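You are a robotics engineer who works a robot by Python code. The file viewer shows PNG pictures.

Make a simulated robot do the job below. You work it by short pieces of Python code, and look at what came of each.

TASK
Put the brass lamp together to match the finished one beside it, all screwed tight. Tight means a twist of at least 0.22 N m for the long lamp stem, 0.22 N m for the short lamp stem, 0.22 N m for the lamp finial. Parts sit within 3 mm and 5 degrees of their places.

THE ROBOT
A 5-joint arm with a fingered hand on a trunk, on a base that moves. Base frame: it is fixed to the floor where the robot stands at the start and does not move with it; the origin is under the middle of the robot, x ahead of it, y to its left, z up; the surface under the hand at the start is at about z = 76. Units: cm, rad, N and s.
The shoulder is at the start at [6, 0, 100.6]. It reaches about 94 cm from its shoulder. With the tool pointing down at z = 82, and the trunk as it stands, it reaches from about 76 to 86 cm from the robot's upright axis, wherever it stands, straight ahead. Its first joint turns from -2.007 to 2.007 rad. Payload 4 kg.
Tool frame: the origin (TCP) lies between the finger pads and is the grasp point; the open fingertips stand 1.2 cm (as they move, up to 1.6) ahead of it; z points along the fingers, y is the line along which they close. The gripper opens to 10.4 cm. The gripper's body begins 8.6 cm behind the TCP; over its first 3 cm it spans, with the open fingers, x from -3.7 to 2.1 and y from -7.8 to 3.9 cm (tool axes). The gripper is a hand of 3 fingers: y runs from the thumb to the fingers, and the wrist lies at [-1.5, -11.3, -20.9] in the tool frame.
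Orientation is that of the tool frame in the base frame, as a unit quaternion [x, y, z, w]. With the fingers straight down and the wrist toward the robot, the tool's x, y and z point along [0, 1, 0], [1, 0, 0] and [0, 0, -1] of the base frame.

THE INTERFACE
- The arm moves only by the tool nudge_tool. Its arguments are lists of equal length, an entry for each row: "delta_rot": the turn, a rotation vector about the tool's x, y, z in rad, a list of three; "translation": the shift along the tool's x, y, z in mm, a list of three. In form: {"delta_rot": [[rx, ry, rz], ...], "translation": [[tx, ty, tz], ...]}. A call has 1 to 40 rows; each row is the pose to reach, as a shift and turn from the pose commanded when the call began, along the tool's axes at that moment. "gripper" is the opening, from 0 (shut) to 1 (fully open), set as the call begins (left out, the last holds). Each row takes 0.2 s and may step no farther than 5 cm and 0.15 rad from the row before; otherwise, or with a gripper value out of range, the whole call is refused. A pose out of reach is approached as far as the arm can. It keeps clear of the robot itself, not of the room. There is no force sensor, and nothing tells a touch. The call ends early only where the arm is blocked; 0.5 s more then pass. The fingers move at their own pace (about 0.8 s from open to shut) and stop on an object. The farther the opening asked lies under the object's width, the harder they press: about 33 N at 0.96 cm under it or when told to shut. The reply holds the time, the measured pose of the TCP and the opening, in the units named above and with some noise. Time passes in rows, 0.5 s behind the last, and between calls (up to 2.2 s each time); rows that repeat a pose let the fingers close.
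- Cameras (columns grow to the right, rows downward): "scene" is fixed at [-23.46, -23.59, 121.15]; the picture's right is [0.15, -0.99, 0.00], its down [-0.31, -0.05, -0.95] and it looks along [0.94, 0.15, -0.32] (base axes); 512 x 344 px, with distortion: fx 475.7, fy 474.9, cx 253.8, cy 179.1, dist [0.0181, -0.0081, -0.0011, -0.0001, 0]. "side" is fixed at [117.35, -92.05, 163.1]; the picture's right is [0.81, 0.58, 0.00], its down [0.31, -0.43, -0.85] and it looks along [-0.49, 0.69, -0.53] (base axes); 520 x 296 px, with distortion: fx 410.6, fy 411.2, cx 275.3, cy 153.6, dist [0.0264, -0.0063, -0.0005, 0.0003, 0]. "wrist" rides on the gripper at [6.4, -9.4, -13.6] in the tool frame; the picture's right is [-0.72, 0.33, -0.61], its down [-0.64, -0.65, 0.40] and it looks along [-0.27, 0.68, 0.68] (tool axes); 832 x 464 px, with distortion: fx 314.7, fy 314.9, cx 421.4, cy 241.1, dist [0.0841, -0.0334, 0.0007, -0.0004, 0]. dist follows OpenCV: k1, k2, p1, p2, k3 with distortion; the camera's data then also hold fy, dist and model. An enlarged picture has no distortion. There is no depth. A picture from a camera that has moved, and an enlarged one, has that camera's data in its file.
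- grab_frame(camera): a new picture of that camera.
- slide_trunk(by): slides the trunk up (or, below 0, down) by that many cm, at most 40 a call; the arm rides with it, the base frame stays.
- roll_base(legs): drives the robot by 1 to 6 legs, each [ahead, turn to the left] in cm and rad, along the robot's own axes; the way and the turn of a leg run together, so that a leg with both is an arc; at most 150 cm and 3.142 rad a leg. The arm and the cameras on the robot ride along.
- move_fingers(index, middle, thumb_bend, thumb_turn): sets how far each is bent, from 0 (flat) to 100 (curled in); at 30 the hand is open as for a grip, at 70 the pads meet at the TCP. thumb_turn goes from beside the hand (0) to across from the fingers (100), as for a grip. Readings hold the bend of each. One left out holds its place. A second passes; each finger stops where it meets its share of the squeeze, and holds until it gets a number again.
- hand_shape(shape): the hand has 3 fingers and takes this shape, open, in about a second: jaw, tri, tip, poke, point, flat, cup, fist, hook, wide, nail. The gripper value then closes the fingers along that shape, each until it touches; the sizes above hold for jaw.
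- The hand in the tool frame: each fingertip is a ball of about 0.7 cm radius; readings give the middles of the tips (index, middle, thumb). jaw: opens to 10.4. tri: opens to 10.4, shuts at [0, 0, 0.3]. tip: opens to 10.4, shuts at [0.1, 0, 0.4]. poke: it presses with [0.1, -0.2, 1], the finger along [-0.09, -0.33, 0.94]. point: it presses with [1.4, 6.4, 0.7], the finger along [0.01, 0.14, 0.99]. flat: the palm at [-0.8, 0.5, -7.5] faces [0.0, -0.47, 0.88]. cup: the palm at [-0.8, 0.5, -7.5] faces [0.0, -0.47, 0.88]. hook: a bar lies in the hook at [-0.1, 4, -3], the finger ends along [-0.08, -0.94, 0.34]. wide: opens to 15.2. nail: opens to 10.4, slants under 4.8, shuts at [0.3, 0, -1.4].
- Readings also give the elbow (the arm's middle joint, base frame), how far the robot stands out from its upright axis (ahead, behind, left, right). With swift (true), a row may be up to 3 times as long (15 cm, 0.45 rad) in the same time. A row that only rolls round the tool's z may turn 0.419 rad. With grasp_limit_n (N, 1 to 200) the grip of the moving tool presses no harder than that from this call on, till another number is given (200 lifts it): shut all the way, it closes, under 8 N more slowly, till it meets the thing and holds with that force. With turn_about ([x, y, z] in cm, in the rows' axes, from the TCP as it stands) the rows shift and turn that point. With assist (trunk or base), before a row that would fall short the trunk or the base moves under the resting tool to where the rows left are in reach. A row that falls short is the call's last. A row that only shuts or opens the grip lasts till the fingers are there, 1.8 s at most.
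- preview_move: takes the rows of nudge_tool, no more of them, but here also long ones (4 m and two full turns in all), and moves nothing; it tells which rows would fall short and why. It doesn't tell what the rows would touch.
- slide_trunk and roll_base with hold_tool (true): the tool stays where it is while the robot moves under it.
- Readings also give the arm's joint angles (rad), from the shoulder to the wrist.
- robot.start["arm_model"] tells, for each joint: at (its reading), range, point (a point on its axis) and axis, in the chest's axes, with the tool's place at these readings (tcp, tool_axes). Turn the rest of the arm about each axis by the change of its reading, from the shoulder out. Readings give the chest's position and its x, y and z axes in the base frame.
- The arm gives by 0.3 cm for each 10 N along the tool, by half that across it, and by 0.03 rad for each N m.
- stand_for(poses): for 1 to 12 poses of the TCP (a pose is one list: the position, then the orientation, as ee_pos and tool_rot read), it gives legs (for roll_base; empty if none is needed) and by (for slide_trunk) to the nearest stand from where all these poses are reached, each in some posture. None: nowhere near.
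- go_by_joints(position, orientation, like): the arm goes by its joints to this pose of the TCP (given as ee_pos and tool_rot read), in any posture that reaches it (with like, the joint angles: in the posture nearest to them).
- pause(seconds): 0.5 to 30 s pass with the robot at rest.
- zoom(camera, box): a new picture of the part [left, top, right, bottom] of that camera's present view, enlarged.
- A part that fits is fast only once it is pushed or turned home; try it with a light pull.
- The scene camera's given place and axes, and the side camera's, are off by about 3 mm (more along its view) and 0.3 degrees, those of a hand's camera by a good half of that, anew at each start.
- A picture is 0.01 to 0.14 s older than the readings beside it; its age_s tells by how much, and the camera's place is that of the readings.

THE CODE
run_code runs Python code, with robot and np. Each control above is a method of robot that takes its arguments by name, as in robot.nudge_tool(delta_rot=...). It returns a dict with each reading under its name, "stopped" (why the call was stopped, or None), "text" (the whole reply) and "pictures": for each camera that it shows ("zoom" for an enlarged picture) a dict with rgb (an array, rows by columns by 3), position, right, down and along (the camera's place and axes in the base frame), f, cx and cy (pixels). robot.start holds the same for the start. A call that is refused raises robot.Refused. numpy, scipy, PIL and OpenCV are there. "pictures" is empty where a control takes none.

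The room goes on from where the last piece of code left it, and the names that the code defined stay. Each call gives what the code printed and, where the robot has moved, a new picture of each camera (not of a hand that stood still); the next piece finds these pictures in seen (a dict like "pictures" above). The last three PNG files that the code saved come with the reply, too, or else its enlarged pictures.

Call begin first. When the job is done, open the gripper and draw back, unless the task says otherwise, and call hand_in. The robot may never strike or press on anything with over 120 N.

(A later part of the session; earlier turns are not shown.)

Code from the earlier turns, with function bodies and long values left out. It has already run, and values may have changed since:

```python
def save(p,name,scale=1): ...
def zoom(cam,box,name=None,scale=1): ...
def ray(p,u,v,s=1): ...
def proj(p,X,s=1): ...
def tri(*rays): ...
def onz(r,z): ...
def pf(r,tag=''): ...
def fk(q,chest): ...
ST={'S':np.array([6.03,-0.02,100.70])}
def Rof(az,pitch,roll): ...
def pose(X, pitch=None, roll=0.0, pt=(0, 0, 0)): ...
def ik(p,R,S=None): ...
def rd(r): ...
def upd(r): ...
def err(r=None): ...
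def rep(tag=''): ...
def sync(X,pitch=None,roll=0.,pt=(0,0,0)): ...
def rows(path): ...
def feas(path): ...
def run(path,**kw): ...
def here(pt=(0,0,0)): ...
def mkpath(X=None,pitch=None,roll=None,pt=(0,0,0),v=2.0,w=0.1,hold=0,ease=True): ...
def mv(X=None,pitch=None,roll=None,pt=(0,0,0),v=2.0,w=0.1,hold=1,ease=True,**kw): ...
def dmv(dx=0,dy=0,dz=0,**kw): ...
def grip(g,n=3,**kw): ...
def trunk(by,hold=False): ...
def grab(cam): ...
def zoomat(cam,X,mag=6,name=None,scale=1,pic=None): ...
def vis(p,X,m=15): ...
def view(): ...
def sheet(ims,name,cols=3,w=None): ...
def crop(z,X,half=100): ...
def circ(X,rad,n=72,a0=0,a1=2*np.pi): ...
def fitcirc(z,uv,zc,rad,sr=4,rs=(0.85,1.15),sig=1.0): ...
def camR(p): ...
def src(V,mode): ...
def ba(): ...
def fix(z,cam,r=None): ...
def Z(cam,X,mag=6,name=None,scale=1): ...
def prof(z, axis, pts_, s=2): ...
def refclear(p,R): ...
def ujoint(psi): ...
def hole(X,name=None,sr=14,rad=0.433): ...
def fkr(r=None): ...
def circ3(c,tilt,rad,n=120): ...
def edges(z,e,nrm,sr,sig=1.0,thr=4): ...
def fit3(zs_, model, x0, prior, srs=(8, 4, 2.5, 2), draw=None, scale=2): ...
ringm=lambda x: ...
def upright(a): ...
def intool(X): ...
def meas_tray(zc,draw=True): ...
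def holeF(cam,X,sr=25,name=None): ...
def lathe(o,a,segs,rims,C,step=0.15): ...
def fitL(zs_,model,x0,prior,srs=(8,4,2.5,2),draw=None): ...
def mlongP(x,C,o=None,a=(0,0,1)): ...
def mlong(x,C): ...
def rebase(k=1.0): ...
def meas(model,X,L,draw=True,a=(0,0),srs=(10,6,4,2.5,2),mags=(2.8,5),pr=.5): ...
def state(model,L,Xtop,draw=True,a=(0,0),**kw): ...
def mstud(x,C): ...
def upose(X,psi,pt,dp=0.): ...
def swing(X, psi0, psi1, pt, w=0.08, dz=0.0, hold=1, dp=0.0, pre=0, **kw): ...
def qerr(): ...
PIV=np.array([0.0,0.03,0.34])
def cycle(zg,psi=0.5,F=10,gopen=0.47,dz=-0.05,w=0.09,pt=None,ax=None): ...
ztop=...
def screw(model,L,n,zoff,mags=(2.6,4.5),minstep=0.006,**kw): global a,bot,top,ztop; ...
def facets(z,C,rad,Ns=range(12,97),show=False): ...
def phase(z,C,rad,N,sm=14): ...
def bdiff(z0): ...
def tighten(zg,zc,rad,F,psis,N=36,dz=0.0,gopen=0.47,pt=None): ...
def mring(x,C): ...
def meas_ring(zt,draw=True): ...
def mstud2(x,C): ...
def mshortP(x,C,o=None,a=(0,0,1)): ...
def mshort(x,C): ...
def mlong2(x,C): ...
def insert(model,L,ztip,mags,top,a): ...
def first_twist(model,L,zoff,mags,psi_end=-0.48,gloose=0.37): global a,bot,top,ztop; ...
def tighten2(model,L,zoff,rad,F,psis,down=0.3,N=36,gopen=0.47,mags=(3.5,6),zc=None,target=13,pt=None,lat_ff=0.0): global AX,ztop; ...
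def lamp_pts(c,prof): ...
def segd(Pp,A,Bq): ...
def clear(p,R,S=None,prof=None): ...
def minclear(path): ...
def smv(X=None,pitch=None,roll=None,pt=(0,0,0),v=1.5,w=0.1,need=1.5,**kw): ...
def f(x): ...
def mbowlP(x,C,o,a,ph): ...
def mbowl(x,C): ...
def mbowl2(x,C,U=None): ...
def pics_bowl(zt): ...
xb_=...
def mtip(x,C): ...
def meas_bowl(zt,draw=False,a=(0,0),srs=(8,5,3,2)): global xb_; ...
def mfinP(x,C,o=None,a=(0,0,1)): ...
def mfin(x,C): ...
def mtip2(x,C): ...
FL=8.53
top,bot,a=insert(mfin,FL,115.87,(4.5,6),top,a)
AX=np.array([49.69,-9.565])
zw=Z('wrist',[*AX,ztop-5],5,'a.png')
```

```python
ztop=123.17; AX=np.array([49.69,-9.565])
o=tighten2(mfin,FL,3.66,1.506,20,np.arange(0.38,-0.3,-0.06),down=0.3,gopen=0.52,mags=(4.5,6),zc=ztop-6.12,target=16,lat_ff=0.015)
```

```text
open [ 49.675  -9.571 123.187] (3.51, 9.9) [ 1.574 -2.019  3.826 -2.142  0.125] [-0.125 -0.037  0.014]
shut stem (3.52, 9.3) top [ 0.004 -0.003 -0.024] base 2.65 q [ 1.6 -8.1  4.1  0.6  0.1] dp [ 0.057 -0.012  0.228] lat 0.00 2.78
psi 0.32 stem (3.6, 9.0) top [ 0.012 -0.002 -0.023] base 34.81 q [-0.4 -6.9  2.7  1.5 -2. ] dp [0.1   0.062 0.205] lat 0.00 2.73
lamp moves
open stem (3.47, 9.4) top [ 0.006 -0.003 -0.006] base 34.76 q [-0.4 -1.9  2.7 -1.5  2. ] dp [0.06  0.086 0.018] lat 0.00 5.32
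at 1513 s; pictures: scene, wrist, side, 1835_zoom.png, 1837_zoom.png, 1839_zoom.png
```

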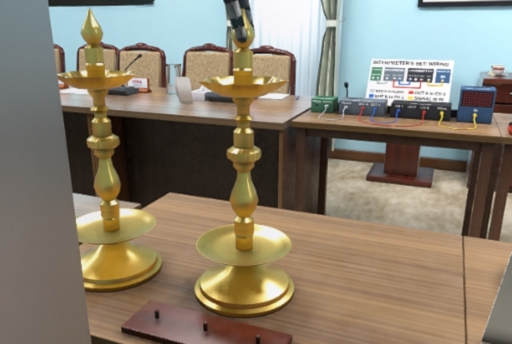

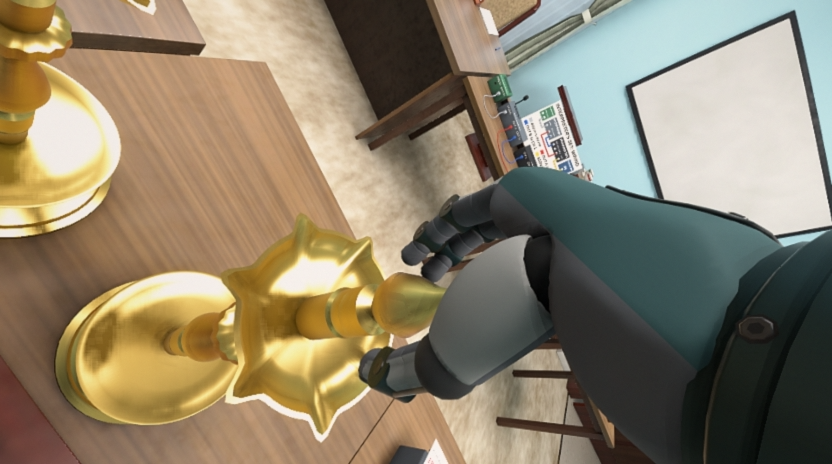

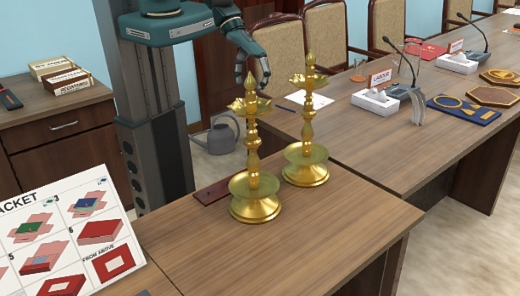

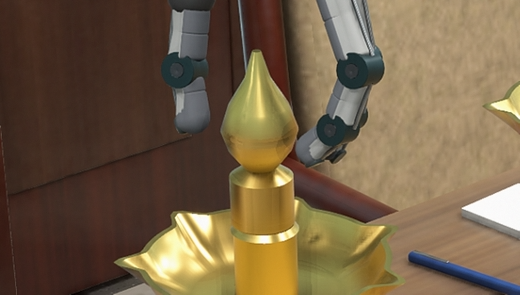

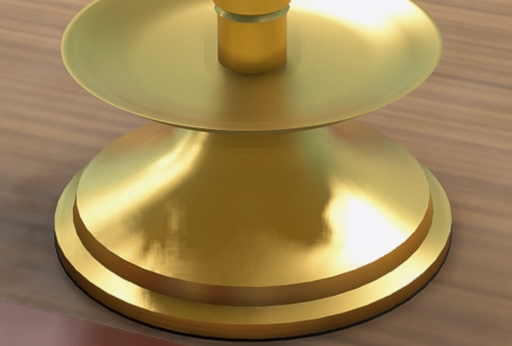

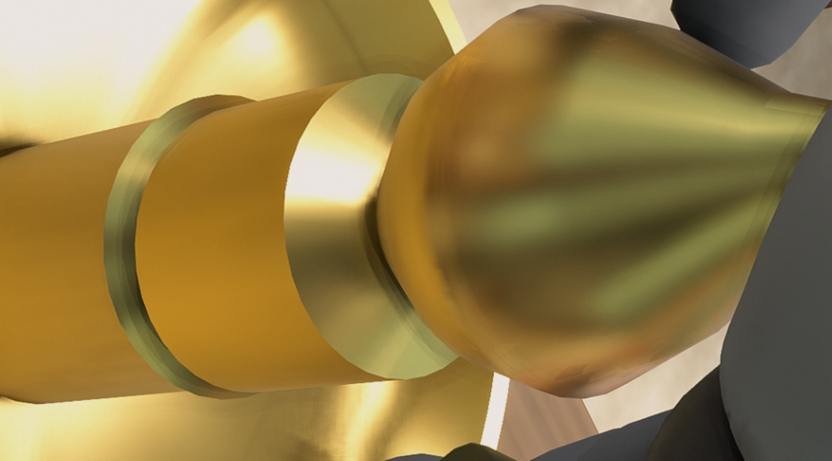

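```python
def traypos():
    zs=Z('scene',[*AX,82],4); zd=Z('side',[*AX,82],5)
    return fit3([zs,zd],ringm,[*AX,85.1,0,0,8.2],[.8,.8,.3,.05,.05,.02],srs=(10,5,2.5,2))[0],zs
TP0,zs=traypos(); print(TP0, zs['rgb'].mean(), traypos()[0])
def bdiff(z0):
    x,z=traypos(); return z0,round(float(np.linalg.norm(x[:2]-TP0[:2])*100),1)   # 25 = 2.5 mm
o=tighten2(mfin,FL,3.66,1.506,20,np.arange(0.38,-0.3,-0.06),down=0.3,gopen=0.52,mags=(4.5,6),zc=ztop-6.12,target=16,lat_ff=0.015)
Z('scene',[*AX,117],5,'a.png',1);
```

```text
[49.59  -9.423 85.082  0.003 -0.004  8.196] 135.6858441714836 [49.589 -9.423 85.083  0.003 -0.004  8.197]
open [ 49.678  -9.572 123.185] (3.39, 9.8) [-0.426 -2.019  5.826 -5.142  1.125] [-0.147  0.062 -0.008]
shut stem (3.29, 8.4) top [ 0.01  -0.005 -0.023] base 0.3 q [-0.4 -7.7  2.1  4.3  1.1] dp [ 0.12  -0.025  0.25 ] lat 0.00 2.85
psi 0.32 stem (3.17, 8.7) top [ 0.008 -0.008 -0.024] base 0.2 q [-0.4 -6.9  2.7  1.5 -2. ] dp [ 0.122 -0.038  0.227] lat 0.00 2.8
psi 0.26 stem (1.84, 3.0) top [ 0.007 -0.008 -0.025] base 0.1 q [-1.3 -6.9  0.4  5.4 -5.1] dp [ 0.167 -0.021  0.252] lat 0.05 2.72
psi 0.20 stem (-0.43, 10.1) top [ 0.014 -0.006 -0.028] base 0.1 q [-1.3 -7.2  2.1  3.9 -6.5] dp [ 0.113 -0.01   0.23 ] lat 0.12 2.67
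psi 0.14 stem (-3.61, 9.1) top [ 0.004  0.01  -0.026] base 0.1 q [ -0.2  -7.8   4.1  -4.4 -14.2] dp [ 0.171 -0.103  0.291] lat 0.20 2.67
psi 0.08 stem (4.24, 9.9) top [ 0.011  0.018 -0.026] base 0.2 q [-0.9 -8.5  3.5 -1.1 -4.6] dp [ 0.17  -0.036  0.307] lat 0.25 2.67
psi 0.02 stem (-0.8, 22.5) top [ 0.009  0.024 -0.022] base 0.1 q [-2.8 -8.8  2.3  2.1 -4.8] dp [0.186 0.05  0.318] lat 0.31 2.63
psi -0.04 stem (-2.54, 26.9) top [ 0.009  0.022 -0.024] base 0.5 q [-0.1 -8.9  0.7  6.2 -6. ] dp [ 0.156 -0.073  0.318] lat 0.44 2.6
psi -0.10 stem (-3.89, 14.9) top [-0.003 -0.    -0.025] base 0.3 q [-0.3 -9.6  3.7 -1.9 -5.2] dp [ 0.188 -0.068  0.355] lat 0.48 2.6
psi -0.16 stem (-1.18, 5.6) top [-0.011 -0.016 -0.029] base 0.3 q [  1.9 -15.5   2.3   6.4  -6.7] dp [ 0.189 -0.173  0.56 ] lat 0.52 2.66
psi -0.22 stem (-2.41, 11.1) top [-0.029 -0.02  -0.029] base 0.4 q [  0.6 -16.5   5.5   0.2  -7.6] dp [ 0.182 -0.114  0.583] lat 0.49 2.69
psi -0.28 stem (-2.42, 10.0) top [-0.036 -0.019 -0.029] base 0.4 q [  0.6 -16.6   2.3   7.6  -6.2] dp [ 0.202 -0.114  0.585] lat 0.50 2.65
open stem (-2.53, 8.0) top [-0.031 -0.007 -0.009] base 0.3 q [ 0.6 -1.5  4.1  0.7 -2.2] dp [-0.052 -0.034 -0.046] lat 0.51 5.49
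at 1532 s; pictures: scene, wrist, side, a.png
```

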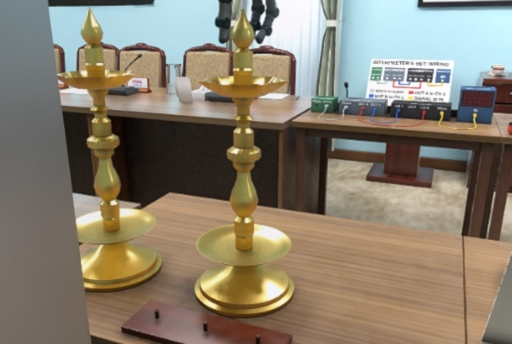

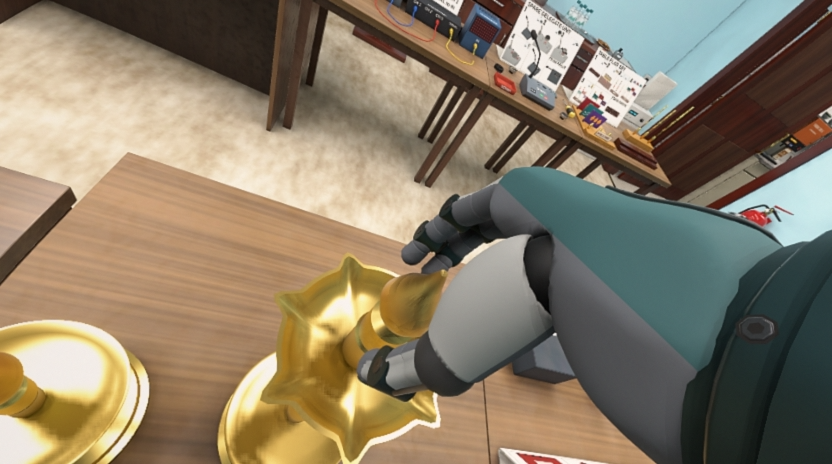

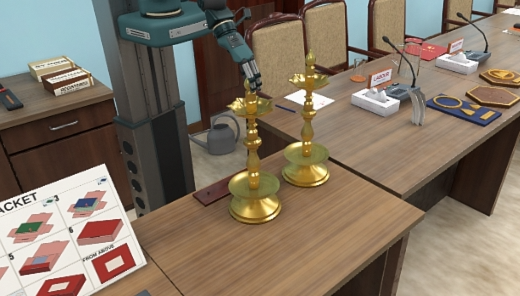

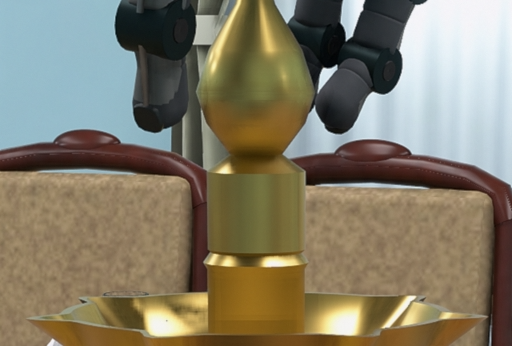

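```python
o=tighten2(mfin,FL,3.86,1.506,22,np.arange(0.42,-0.1,-0.06),down=0.25,gopen=0.52,mags=(4.5,6),zc=ztop-6.12,target=16,lat_ff=0.01)
swing([*AX,ztop-3.8],ST['psi'],0.35,PIV,w=0.12,hold=2)
print(phase(Z('wrist',[*AX,ztop-6.12],6),[*AX,ztop-6.12],1.506,36)); bot,a=meas_bowl(114.62); print(xb_[5]+2*np.pi/7)
Z('scene',[*AX,117],5,'a.png',1);
```

```text
open [ 49.659  -9.548 123.179] (-2.4, 11.4) [ 0.272 -1.514  4.689 -3.906 -0.033] [-0.133  0.022 -0.01 ]
shut stem (2.47, 1.9) top [ 0.013 -0.008 -0.019] base 0.4 q [-0.7 -3.8  3.  -2.9  2. ] dp [0.125 0.028 0.139] lat 0.00 2.45
psi 0.36 stem (-3.19, 5.3) top [ 0.023 -0.018 -0.018] base 0.3 q [-2.8 -4.5  3.8 -3.1 -0.1] dp [0.124 0.113 0.151] lat 0.00 2.45
psi 0.30 stem (-3.33, 7.7) top [ 0.02  -0.01  -0.018] base 0.3 q [ -3.9  -4.1   6.4 -10.1  -6.8] dp [0.13  0.139 0.14 ] lat 0.12 2.45
psi 0.24 stem (4.21, 17.3) top [ 0.028  0.008 -0.016] base 0.8 q [-1.1 -2.5  1.  -0.7 -2.7] dp [0.153 0.021 0.108] lat 0.29 2.44
psi 0.18 stem (1.28, 19.0) top [ 0.016 -0.    -0.019] base 1.8 q [-1.4  1.5  3.8 -6.5 -0.8] dp [ 0.05   0.065 -0.085] lat 0.36 2.36
psi 0.12 stem (0.06, 35.1) top [ 0.01   0.006 -0.019] base 1.8 q [ -1.3   2.9   7.  -13.9  -3.4] dp [ 0.011  0.062 -0.153] lat 0.43 2.38
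psi 0.06 stem (2.38, 5.4) top [ 0.016  0.009 -0.015] base 2.0 q [-2.2  2.5  5.5 -7.2 -3.7] dp [-0.038  0.112 -0.171] lat 0.51 2.36
psi 0.00 stem (-3.36, 6.9) top [ 0.008 -0.024 -0.016] base 2.0 q [ 0.6  2.8  3.5 -5.9 -2.9] dp [ 0.005 -0.019 -0.141] lat 0.60 2.27
psi -0.06 stem (-3.27, 8.0) top [-0.    -0.028 -0.016] base 2.1 q [  1.4   2.1   8.1 -14.4   2. ] dp [-0.036 -0.03  -0.139] lat 0.60 2.27
open stem (-3.54, 10.1) top [ 0.    -0.024  0.001] base 2.2 q [-0.6 -5.2  6.2 -1.2  4. ] dp [-0.031  0.067  0.093] lat 0.58 5.46
(np.float64(-3.36), np.float64(10.2))
fit [ 49.695  -9.494 114.64    0.     -0.003  -0.698  -0.032   0.114   0.03 ] 0.26 bot [ 49.693  -9.481 110.69 ] off [0.003 0.084]
0.19982296288819656
at 1553 s; pictures: scene, wrist, side, a.png
```

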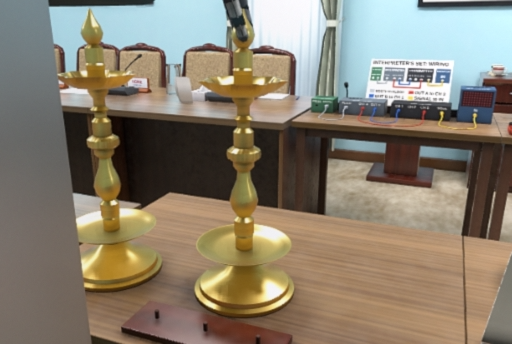

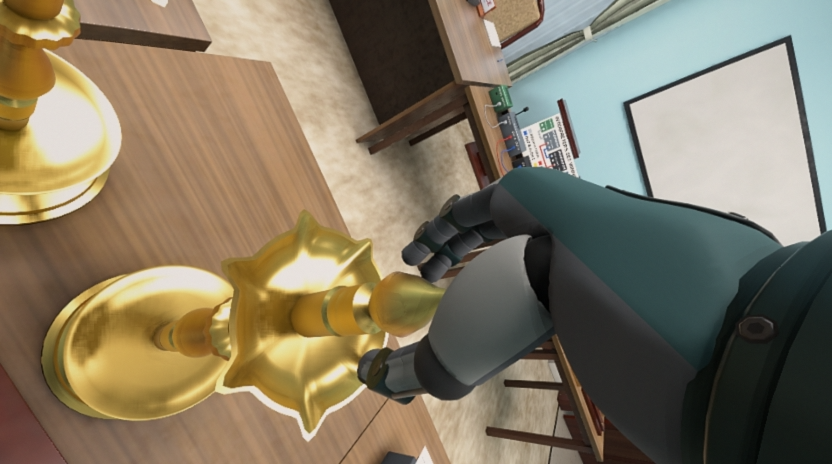

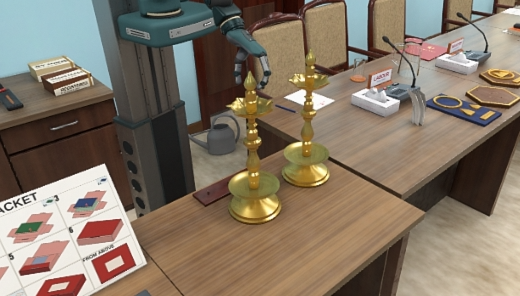

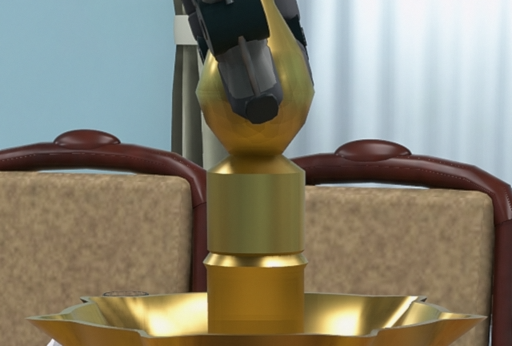

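```python
import inspect
print(ST)
print(rep())
```

```text
{'S': array([  6.  ,  -0.02, 141.  ]), 'r': {'stopped': None, 'text': "t: 1552.7\nee_pos: [49.64, -9.47, 119.78]\ntool_rot: [0.65, 0.747, -0.091, 0.107]\nopening: 5.46\nshape: tri\nbend: [49.0, 49.0, 50.0, 100.0]\nfingertips: [[0.88, 3.42, 0.4], [-0.75, 3.39, 0.39], [-0.01, -3.56, 0.29]]\njoint angles: [0.211, 0.351, 0.0, 2.393, 0.0, -0.3, -0.445]\nelbow: [20.83, -2.91, 171.44]\njoints allow a turn about the tool's z of: [0.0, 0.0]\ntrunk travel left (down, up): [-92.1, 6.9]\nrobot x, y, heading: [0.13, -0.09, 0.002]\nstands out: [56.4, 28.6, 32.6, 32.6]\nchest position: [0.11, -0.04, 141.0]\nchest axes: [[1.0, 0.0, -0.0001], [0.0, 1.0, 0.0], [0.0001, 0.0, 1.0]]", 't': 1552.7, 'ee_pos': [49.64, -9.47, 119.78], 'tool_rot': [0.65, 0.747, -0.091, 0.107], 'opening': 5.46, 'shape': 'tri', 'bend': [49.0, 49.0, 50.0, 100.0], 'fingertips': [[0.88, 3.42, 0.4], [-0.75, 3.39, 0.39], [-0.01, -3.56, 0.29]], 'joint angles': [0.211, 0.351, 0.0, 2.393, 0.0, -0.3, -0.445], 'elbow': [20.83, -2.91, 171.44], "joints allow a turn about the tool's z of": [0.0, 0.0], 'trunk travel left (down, up)': [-92.1, 6.9], 'robot x, y, heading': [0.13, -0.09, 0.002], 'stands out': [56.4, 28.6, 32.6, 32.6], 'chest position': [0.11, -0.04, 141.0], 'chest axes': [[1.0, 0.0, -0.0001], [0.0, 1.0, 0.0], [0.0001, 0.0, 1.0]], 'pictures': {}}, 'p': array([ 49.647,  -9.477, 119.697]), 'R': array([[-0.134,  0.99 ,  0.038],
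       [ 0.952,  0.14 , -0.272],
       [-0.275,  0.   , -0.961]]), 'pitch': np.float64(0.8754769595111277), 'roll': np.float64(-0.4437672263286389), 'psi': 0.35}
 t 1552.7 pos [49.64, -9.47, 119.78] dp [-0.007  0.007  0.083] dr [-0.003 -0.004 -0.001] open 5.46 q [0.211, 0.351, 2.393, -0.3, -0.445] stop None
None
at 1553 s; pictures: none, as the robot has not moved
```

```python
print(ztop,AX,PIV,FL)
z=Z('wrist',[*AX,ztop-4],2.5,'w1.png')
z=Z('scene',[*AX,ztop-4],5,'s1.png')
z=Z('side',[*AX,ztop-4],6,'d1.png')
for i in range(3):
    print(phase(Z('wrist',[*AX,ztop-6.12],6),[*AX,ztop-6.12],1.506,36))
print(qerr()*1000)
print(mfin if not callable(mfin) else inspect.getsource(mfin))
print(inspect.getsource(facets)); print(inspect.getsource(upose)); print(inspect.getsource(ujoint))
```

```text
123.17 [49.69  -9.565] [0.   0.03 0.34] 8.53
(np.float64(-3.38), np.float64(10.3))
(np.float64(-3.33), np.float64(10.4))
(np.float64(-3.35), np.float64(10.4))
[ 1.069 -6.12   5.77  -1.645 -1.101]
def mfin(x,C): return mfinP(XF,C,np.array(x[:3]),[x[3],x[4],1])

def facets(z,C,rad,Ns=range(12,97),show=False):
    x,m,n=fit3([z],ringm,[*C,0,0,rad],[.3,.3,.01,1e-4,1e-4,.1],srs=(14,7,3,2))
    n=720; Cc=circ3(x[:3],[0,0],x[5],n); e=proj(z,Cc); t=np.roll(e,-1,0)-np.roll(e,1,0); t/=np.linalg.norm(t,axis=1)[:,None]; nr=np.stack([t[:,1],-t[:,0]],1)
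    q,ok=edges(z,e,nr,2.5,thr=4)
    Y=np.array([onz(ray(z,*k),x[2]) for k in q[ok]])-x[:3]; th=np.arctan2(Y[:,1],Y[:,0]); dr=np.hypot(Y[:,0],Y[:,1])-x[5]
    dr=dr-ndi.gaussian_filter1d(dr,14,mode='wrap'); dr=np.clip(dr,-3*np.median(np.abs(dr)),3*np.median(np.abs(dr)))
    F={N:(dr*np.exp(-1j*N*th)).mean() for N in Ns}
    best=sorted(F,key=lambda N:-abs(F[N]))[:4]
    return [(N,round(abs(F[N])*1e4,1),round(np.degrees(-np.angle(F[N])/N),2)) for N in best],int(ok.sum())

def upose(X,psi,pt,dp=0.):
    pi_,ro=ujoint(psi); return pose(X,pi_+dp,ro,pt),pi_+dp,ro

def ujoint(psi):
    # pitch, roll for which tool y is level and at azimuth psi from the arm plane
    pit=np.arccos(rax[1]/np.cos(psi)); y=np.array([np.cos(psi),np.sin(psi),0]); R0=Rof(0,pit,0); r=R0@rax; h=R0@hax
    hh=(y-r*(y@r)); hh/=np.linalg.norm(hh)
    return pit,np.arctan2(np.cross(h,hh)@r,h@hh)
at 1553 s; pictures: w1.png, s1.png, d1.png
```

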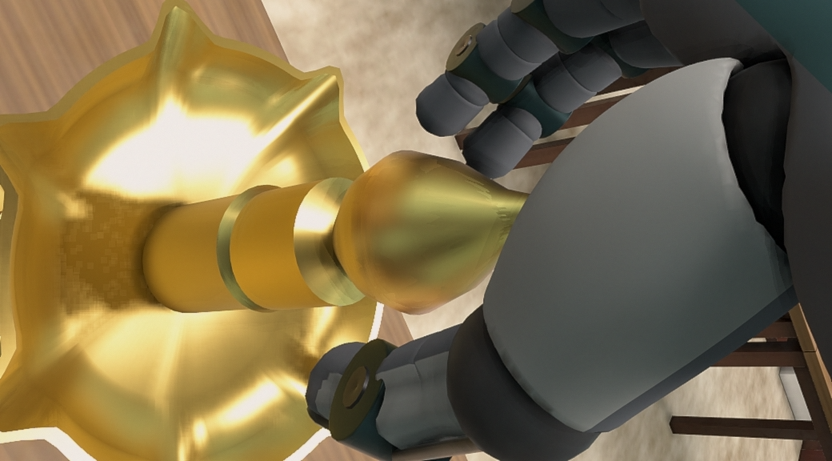

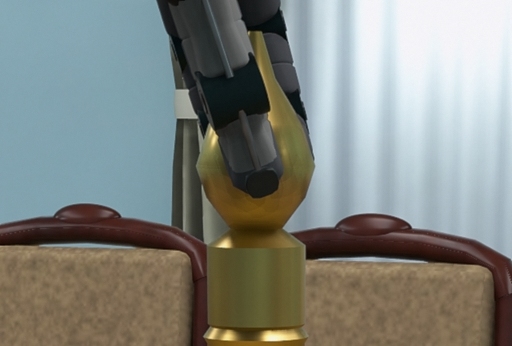

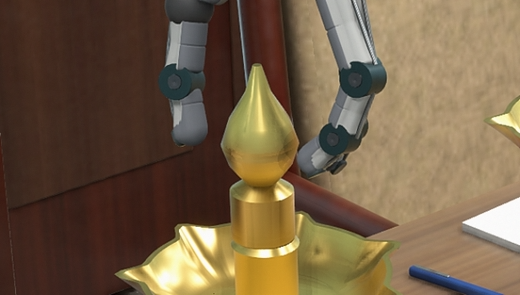

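```python
swing([*AX,ztop-3.86],ST['psi'],0.0,PIV,w=0.1,hold=3,gripper=0.52)
rep()
z=Z('side',[*AX,ztop],4,'d1.png',2)
z=Z('scene',[*AX,ztop],3,'s1.png',2)
```

```text
t 1554.8 pos [49.63, -9.51, 119.67] dp [-0.031  0.048  0.02 ] dr [-0.    -0.003 -0.002] open 5.46 q [0.25, 0.356, 2.363, -0.225, 0.0] stop None
at 1555 s; pictures: scene, wrist, side, d1.png, s1.png
```

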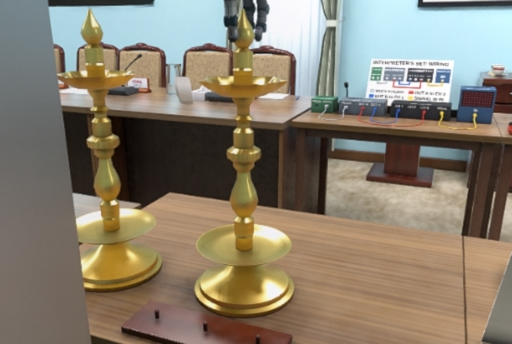

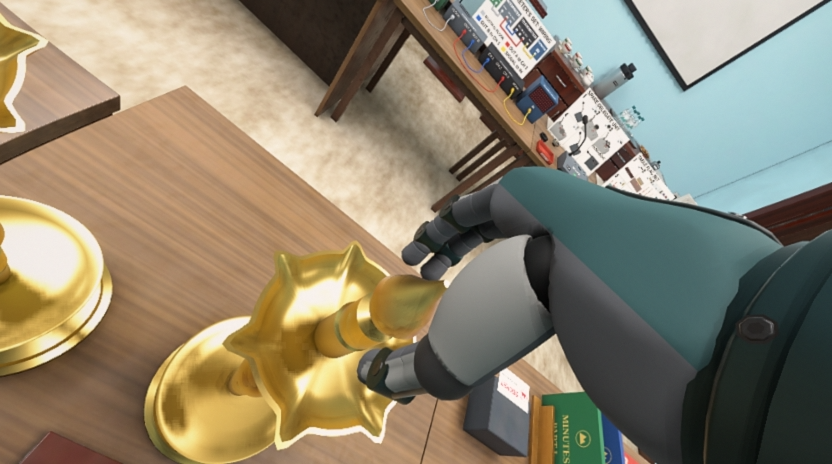

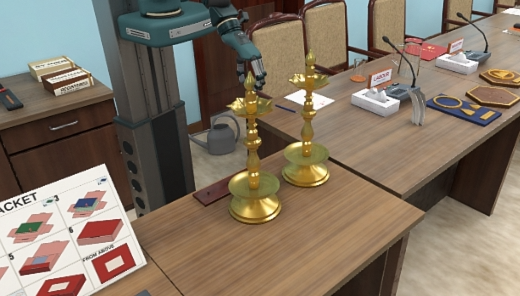

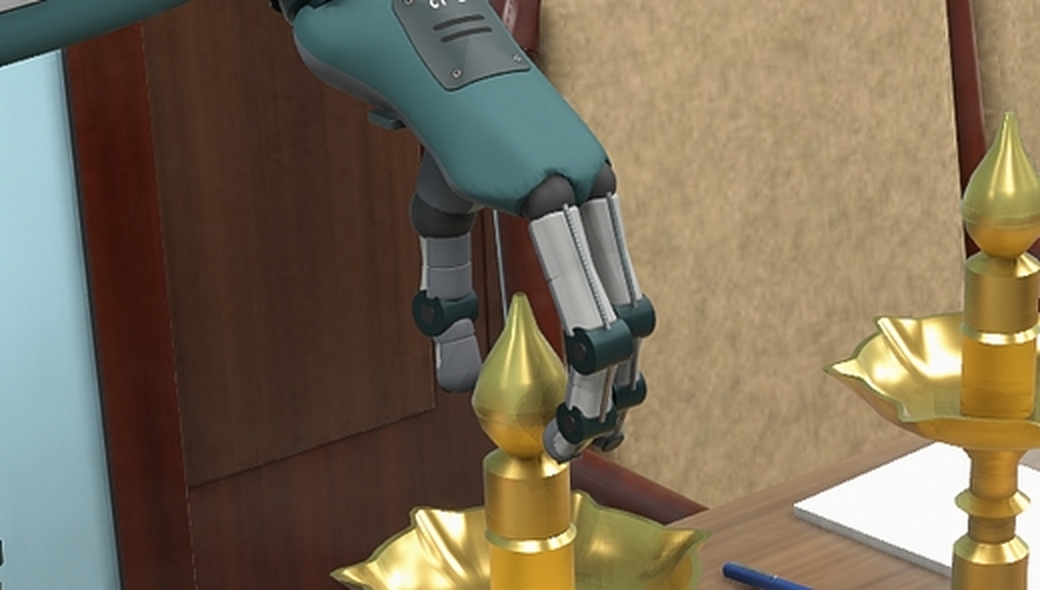

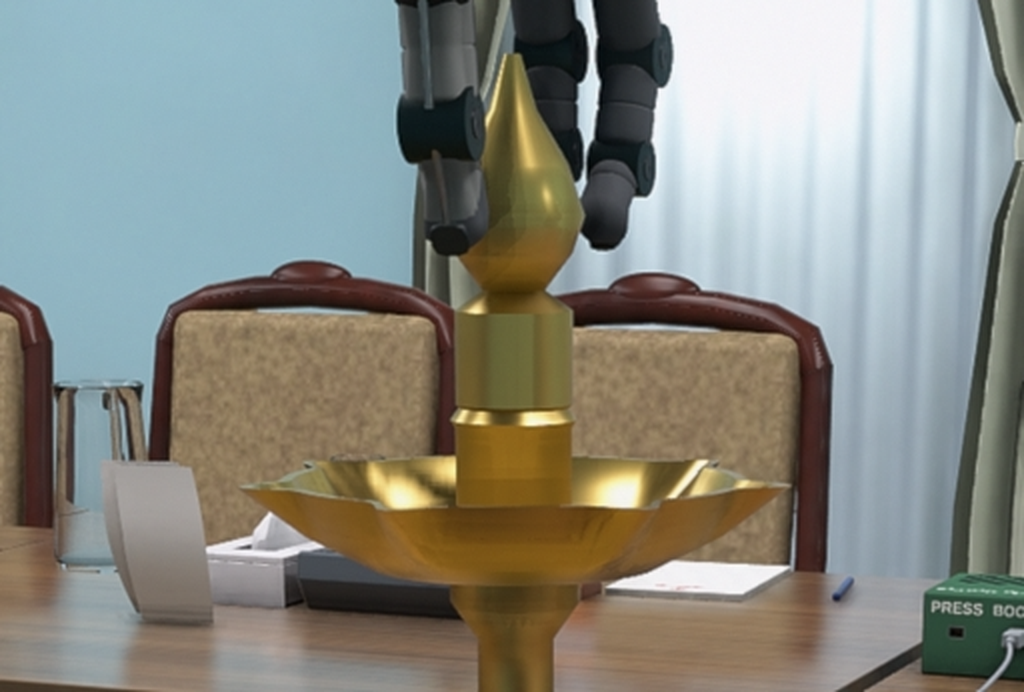

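```python
q0=qerr()*1000
for zo in (5.3,6.2,6.75):
    po,pi_,ro=upose([*AX,ztop-zo],0.0,PIV); mv([*AX,ztop-zo],pi_,ro,pt=PIV,v=0.4,hold=2)
    q=qerr()*1000; d=fkr()[0]-ST['p']
    x,m=meas(mfin,[*AX,ztop],FL*0.55,False,srs=(5,3,2),mags=(4.5,6))
    print(zo,np.round(q,1),d,x[:5])
    if np.abs(q-q0).max()>8: print('touch?'); break
z=Z('side',[*AX,ztop-3],5,'d1.png',2)
z=Z('wrist',[*AX,ztop-4],2.2,'w1.png')
```

```text
Traceback (most recent call last):
  File "code91", line 4, in <module>
    q=qerr()*1000; d=fkr()[0]-ST['p']
                     ~~~^^
  File "code19", line 3, in fkr
    r=r or ST['r']; return fk(r['joint angles'],[0,0,r['chest position'][2]])
                           ~~^^^^^^^^^^^^^^^^^^^^^^^^^^^^^^^^^^^^^^^^^^^^^^^^
  File "code8", line 15, in fk
    Ri=Rot.from_rotvec(a*(q[i]-q0[i])).as_matrix()
                               ~~^^^
IndexError: index 6 is out of bounds for axis 0 with size 5
at 1557 s; pictures: scene, wrist, side
```

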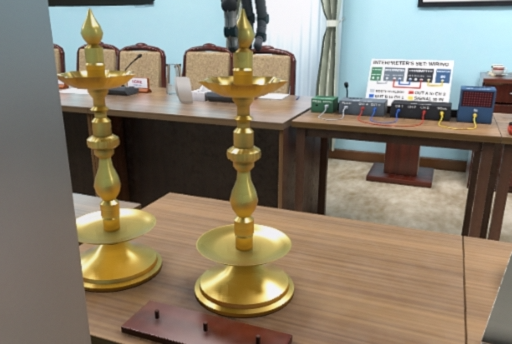

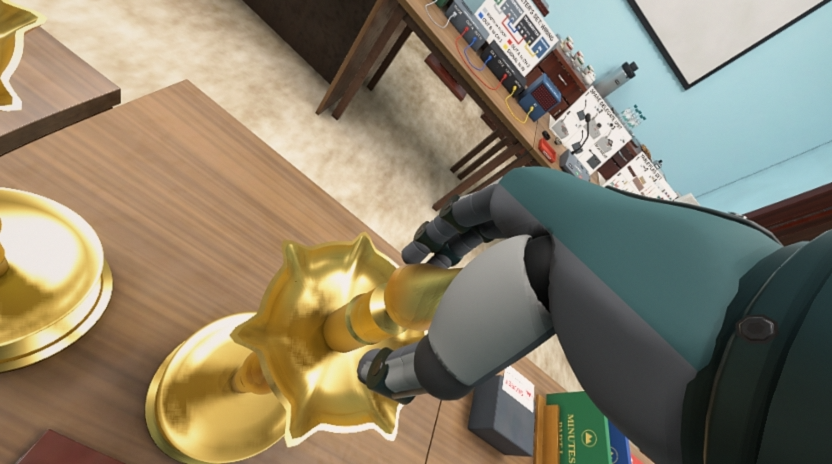

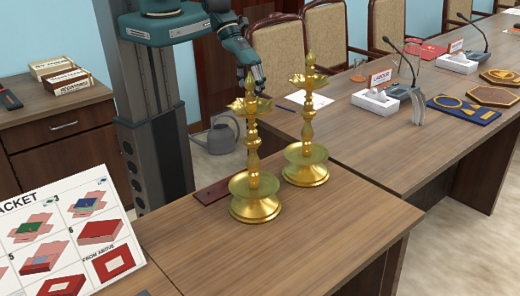

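```python
q0=np.array(robot.start['arm_model']['at'])
print(fkr()[0],ST['r']['ee_pos'],ST['p'],qerr()*1000)
def lower_steps(zos):
    qa=qerr()*1000
    for zo in zos:
        po,pi_,ro=upose([*AX,ztop-zo],0.0,PIV); mv([*AX,ztop-zo],pi_,ro,pt=PIV,v=0.4,hold=2)
        qq=qerr()*1000; dd=fkr()[0]-ST['p']
        xx,mm=meas(mfin,[*AX,ztop],FL*0.55,False,srs=(5,3,2),mags=(4.5,6))
        print(zo,np.round(qq,1),dd,xx[:5])
        if np.abs(qq-qa).max()>9: print('touch?'); break
assert np.linalg.norm(fkr()[0]-ST['p'])<0.4
lower_steps((6.1,6.75))
z=Z('side',[*AX,ztop-3],5,'d1.png',2)
z=Z('wrist',[*AX,ztop-4],2.2,'w1.png')
```

```text
[ 49.539  -9.57  118.365] [49.47, -9.63, 118.24] [ 49.661  -9.558 118.21 ] [ 1.149 -6.297  5.028 -0.303  0.132]
6.1 [ 1.1 -5.2  2.8  0.8  0.1] [-0.053 -0.03   0.157] [ 49.669  -9.57  123.183   0.003  -0.005]
6.75 [ 1.1 -4.6  4.7 -1.7  0.1] [-0.111 -0.015  0.109] [ 49.656  -9.577 123.179   0.002  -0.008]
at 1559 s; pictures: scene, wrist, side, d1.png, w1.png
```

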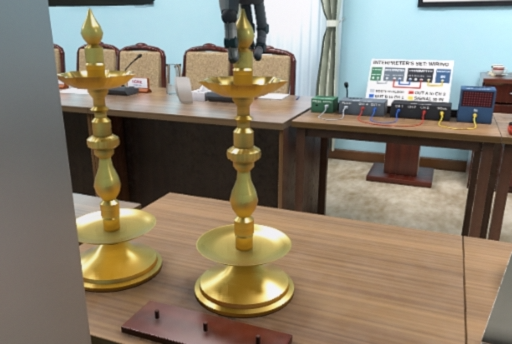

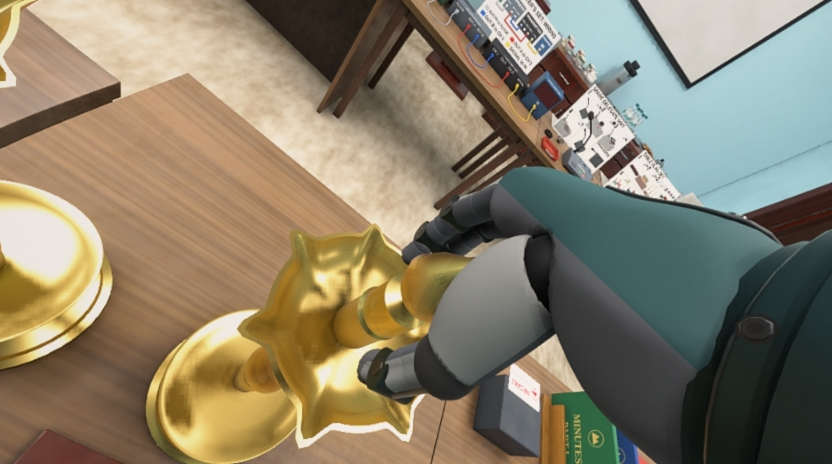

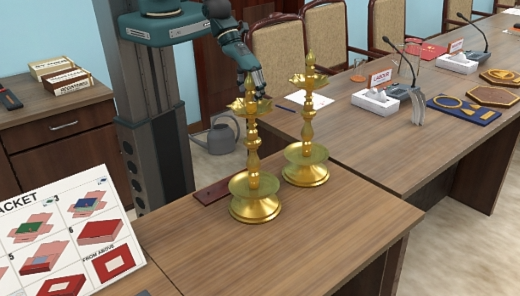

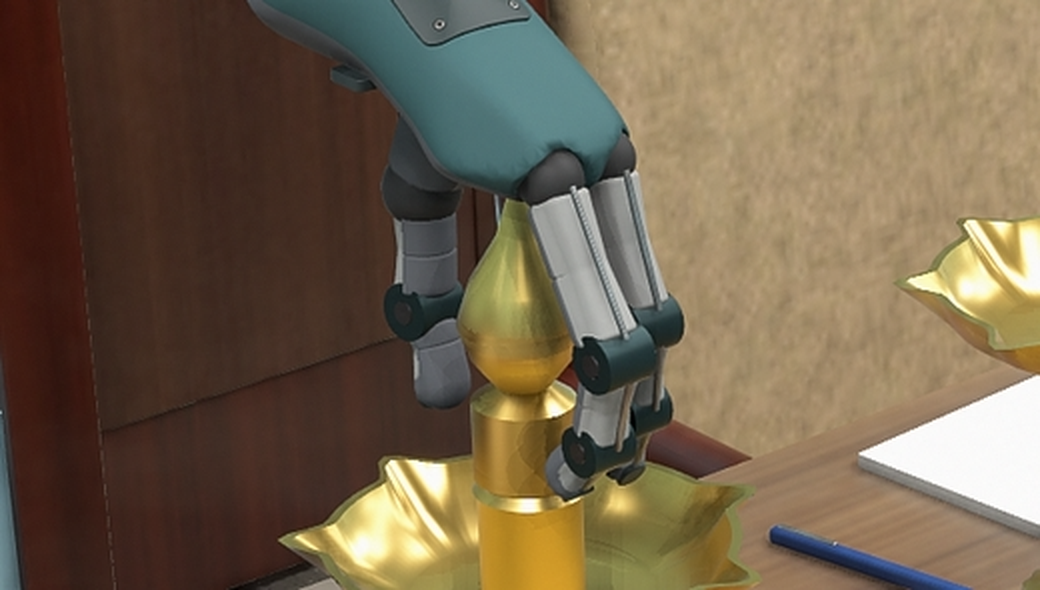

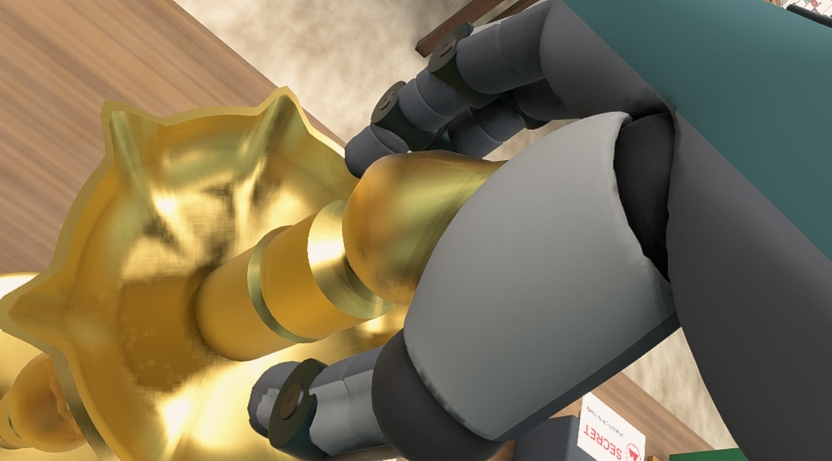

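```python
print(phase(Z('wrist',[*AX,ztop-6.12],6),[*AX,ztop-6.12],1.506,36))
grip(0.0,10,grasp_limit_n=5)
rep(); print(ST['r']['fingertips'],ST['r']['bend'],qerr()*1000)
xx,mm=meas(mfin,[*AX,ztop],FL*0.55,False,srs=(5,3,2),mags=(4.5,6)); print(xx[:5])
z=Z('side',[*AX,ztop-5],6,'d1.png',2)
z=Z('scene',[*AX,ztop-5],6,'s1.png',2)
z=Z('wrist',[*AX,ztop-6],3,'w1.png')
```

```text
(np.float64(-3.34), np.float64(11.2))
 t 1562.1 pos [49.57, -9.44, 116.67] dp [-0.091  0.118 -0.09 ] dr [-0.    -0.003 -0.002] open 2.16 q [0.25, 0.445, 2.36, -0.312, 0.0] stop None
[[0.92, 1.9, 0.42], [-0.86, 1.79, 0.43], [-0.02, -1.96, 0.28]] [61.0, 62.0, 61.0, 100.0] [ 1.149 -4.553  3.705 -1.725  0.132]
[ 49.648  -9.566 123.158  -0.001  -0.005]
at 1562 s; pictures: scene, wrist, side, d1.png, s1.png, w1.png
```

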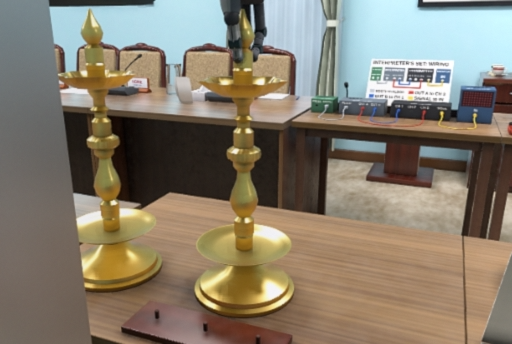

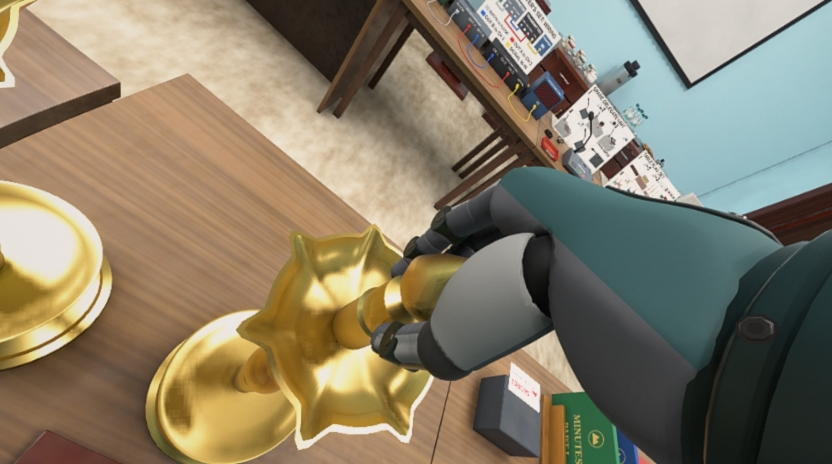

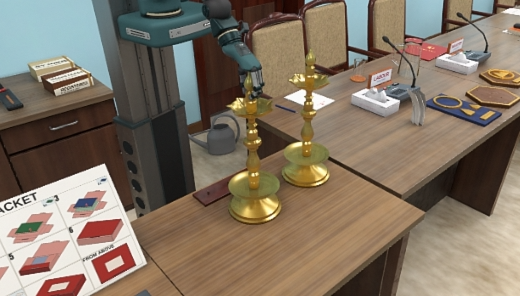

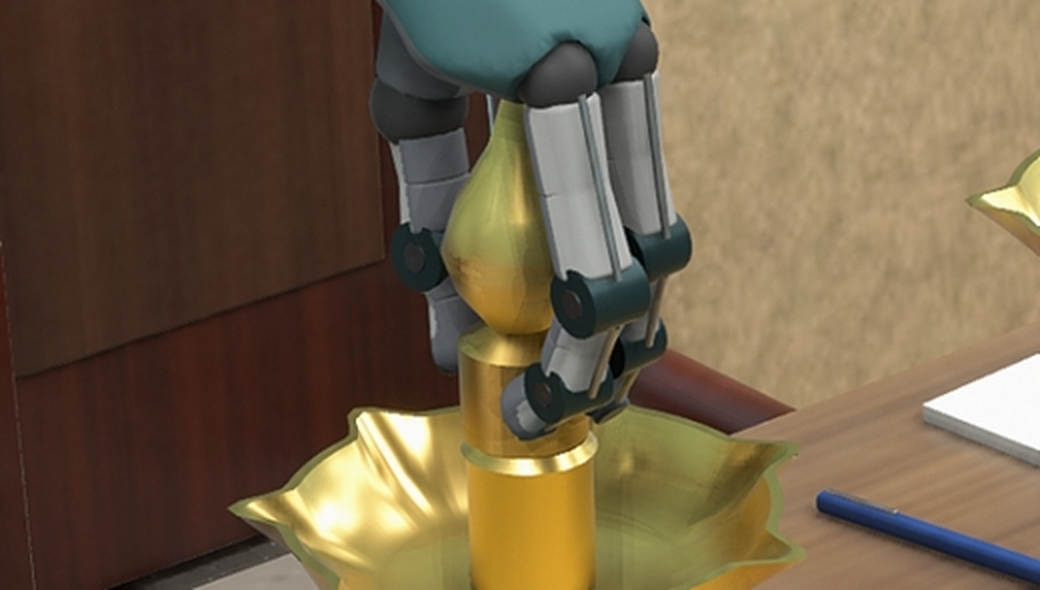

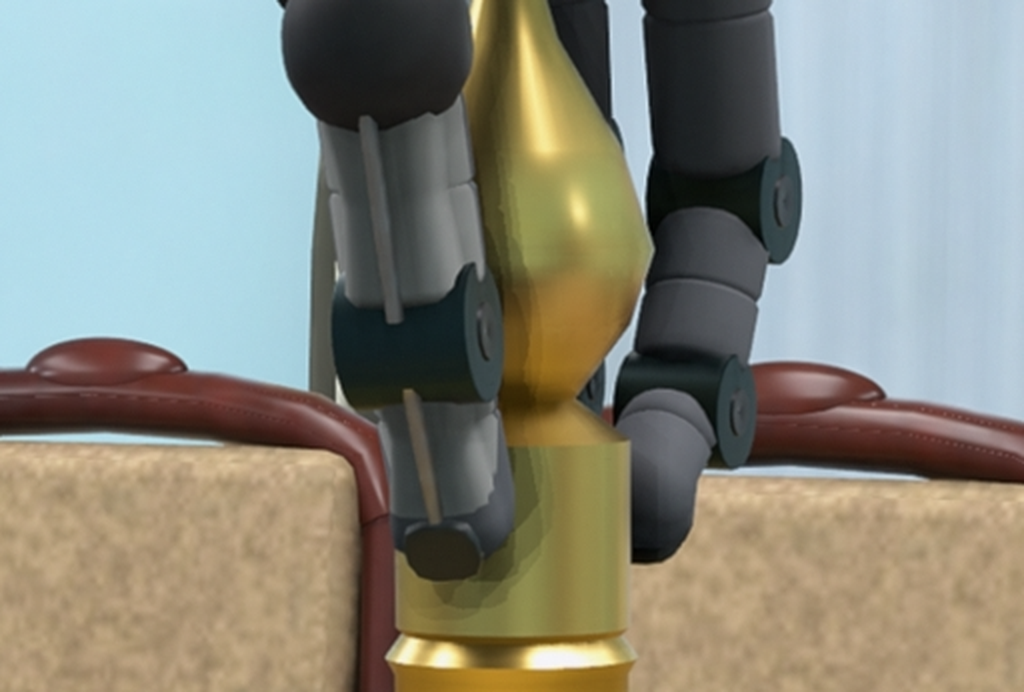

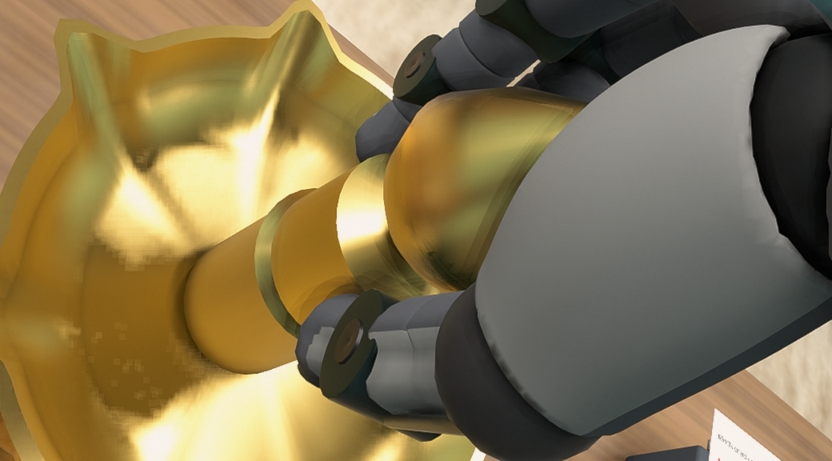

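```python
exec(inspect.getsource(tighten2).replace('def tighten2','def tighten3').replace('-0.3,0.6','-0.3,0.35'))
grip(0.5,5)
out=tighten3(mfin,FL,6.72,1.506,20,[0.3,0.2,0.1,0.0,-0.08,-0.16,-0.24,-0.32],down=0.25,gopen=0.5,mags=(4.5,6),zc=ztop-6.12,target=13,lat_ff=0)
z=Z('side',[*AX,ztop-5],6,'d1.png',2)
z=Z('wrist',[*AX,ztop-6],3,'w1.png')
```

```text
open [ 49.662  -9.562 123.181] (-3.36, 11.3) [ 0.272 -3.725  3.219  0.65  -0.835] [-0.097  0.014  0.084]
shut stem (-4.41, 9.3) top [ 0.005  0.009 -0.017] base 2.2 q [ 0.3 -7.1  3.2  0.1  2.2] dp [ 0.098 -0.01   0.159] lat 0.00 1.83
psi 0.20 stem (3.5, 27.2) top [ 0.031  0.008 -0.009] base 2.2 q [-2.1 -5.4  1.1  3.1  1.5] dp [0.125 0.092 0.103] lat 0.00 1.86
psi 0.10 stem (4.94, 14.3) top [ 0.001  0.017 -0.018] base 2.4 q [-0.1 -7.4  0.1  4.6 -8.5] dp [ 0.162 -0.047  0.201] lat 0.09 1.88
psi 0.00 stem (0.55, 2.5) top [-0.008  0.01  -0.021] base 2.4 q [-3.3 -3.2  4.3 -5.6 -2.9] dp [0.091 0.137 0.02 ] lat 0.11 1.88
psi -0.08 stem (-4.69, 9.0) top [-0.034 -0.    -0.018] base 2.6 q [-0.5 -4.4  6.2 -8.  -4.1] dp [0.035 0.018 0.048] lat 0.25 1.88
psi -0.16 stem (-0.52, 23.5) top [-0.04  -0.011 -0.021] base 2.4 q [ -0.5   1.5   6.7 -15.   -6.7] dp [ 0.002  0.02  -0.146] lat 0.28 1.87
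psi -0.24 stem (-4.89, 10.3) top [-0.057 -0.017 -0.024] base 2.5 q [-0.  -0.6  2.7 -4.3 -7.1] dp [ 0.037 -0.009 -0.074] lat 0.32 1.86
psi -0.32 stem (4.95, 9.9) top [ 0.017 -0.002 -0.029] base 2.6 q [-0.4 -1.7  3.1 -3.  -4.7] dp [ 0.029  0.021 -0.044] lat 0.33 1.84
open stem (-4.7, 8.5) top [-0.026  0.002 -0.013] base 2.5 q [ 0.6 -1.4  5.  -0.3  2.3] dp [-0.121  0.035 -0.132] lat 0.35 5.29
at 1581 s; pictures: scene, wrist, side, d1.png, w1.png
```

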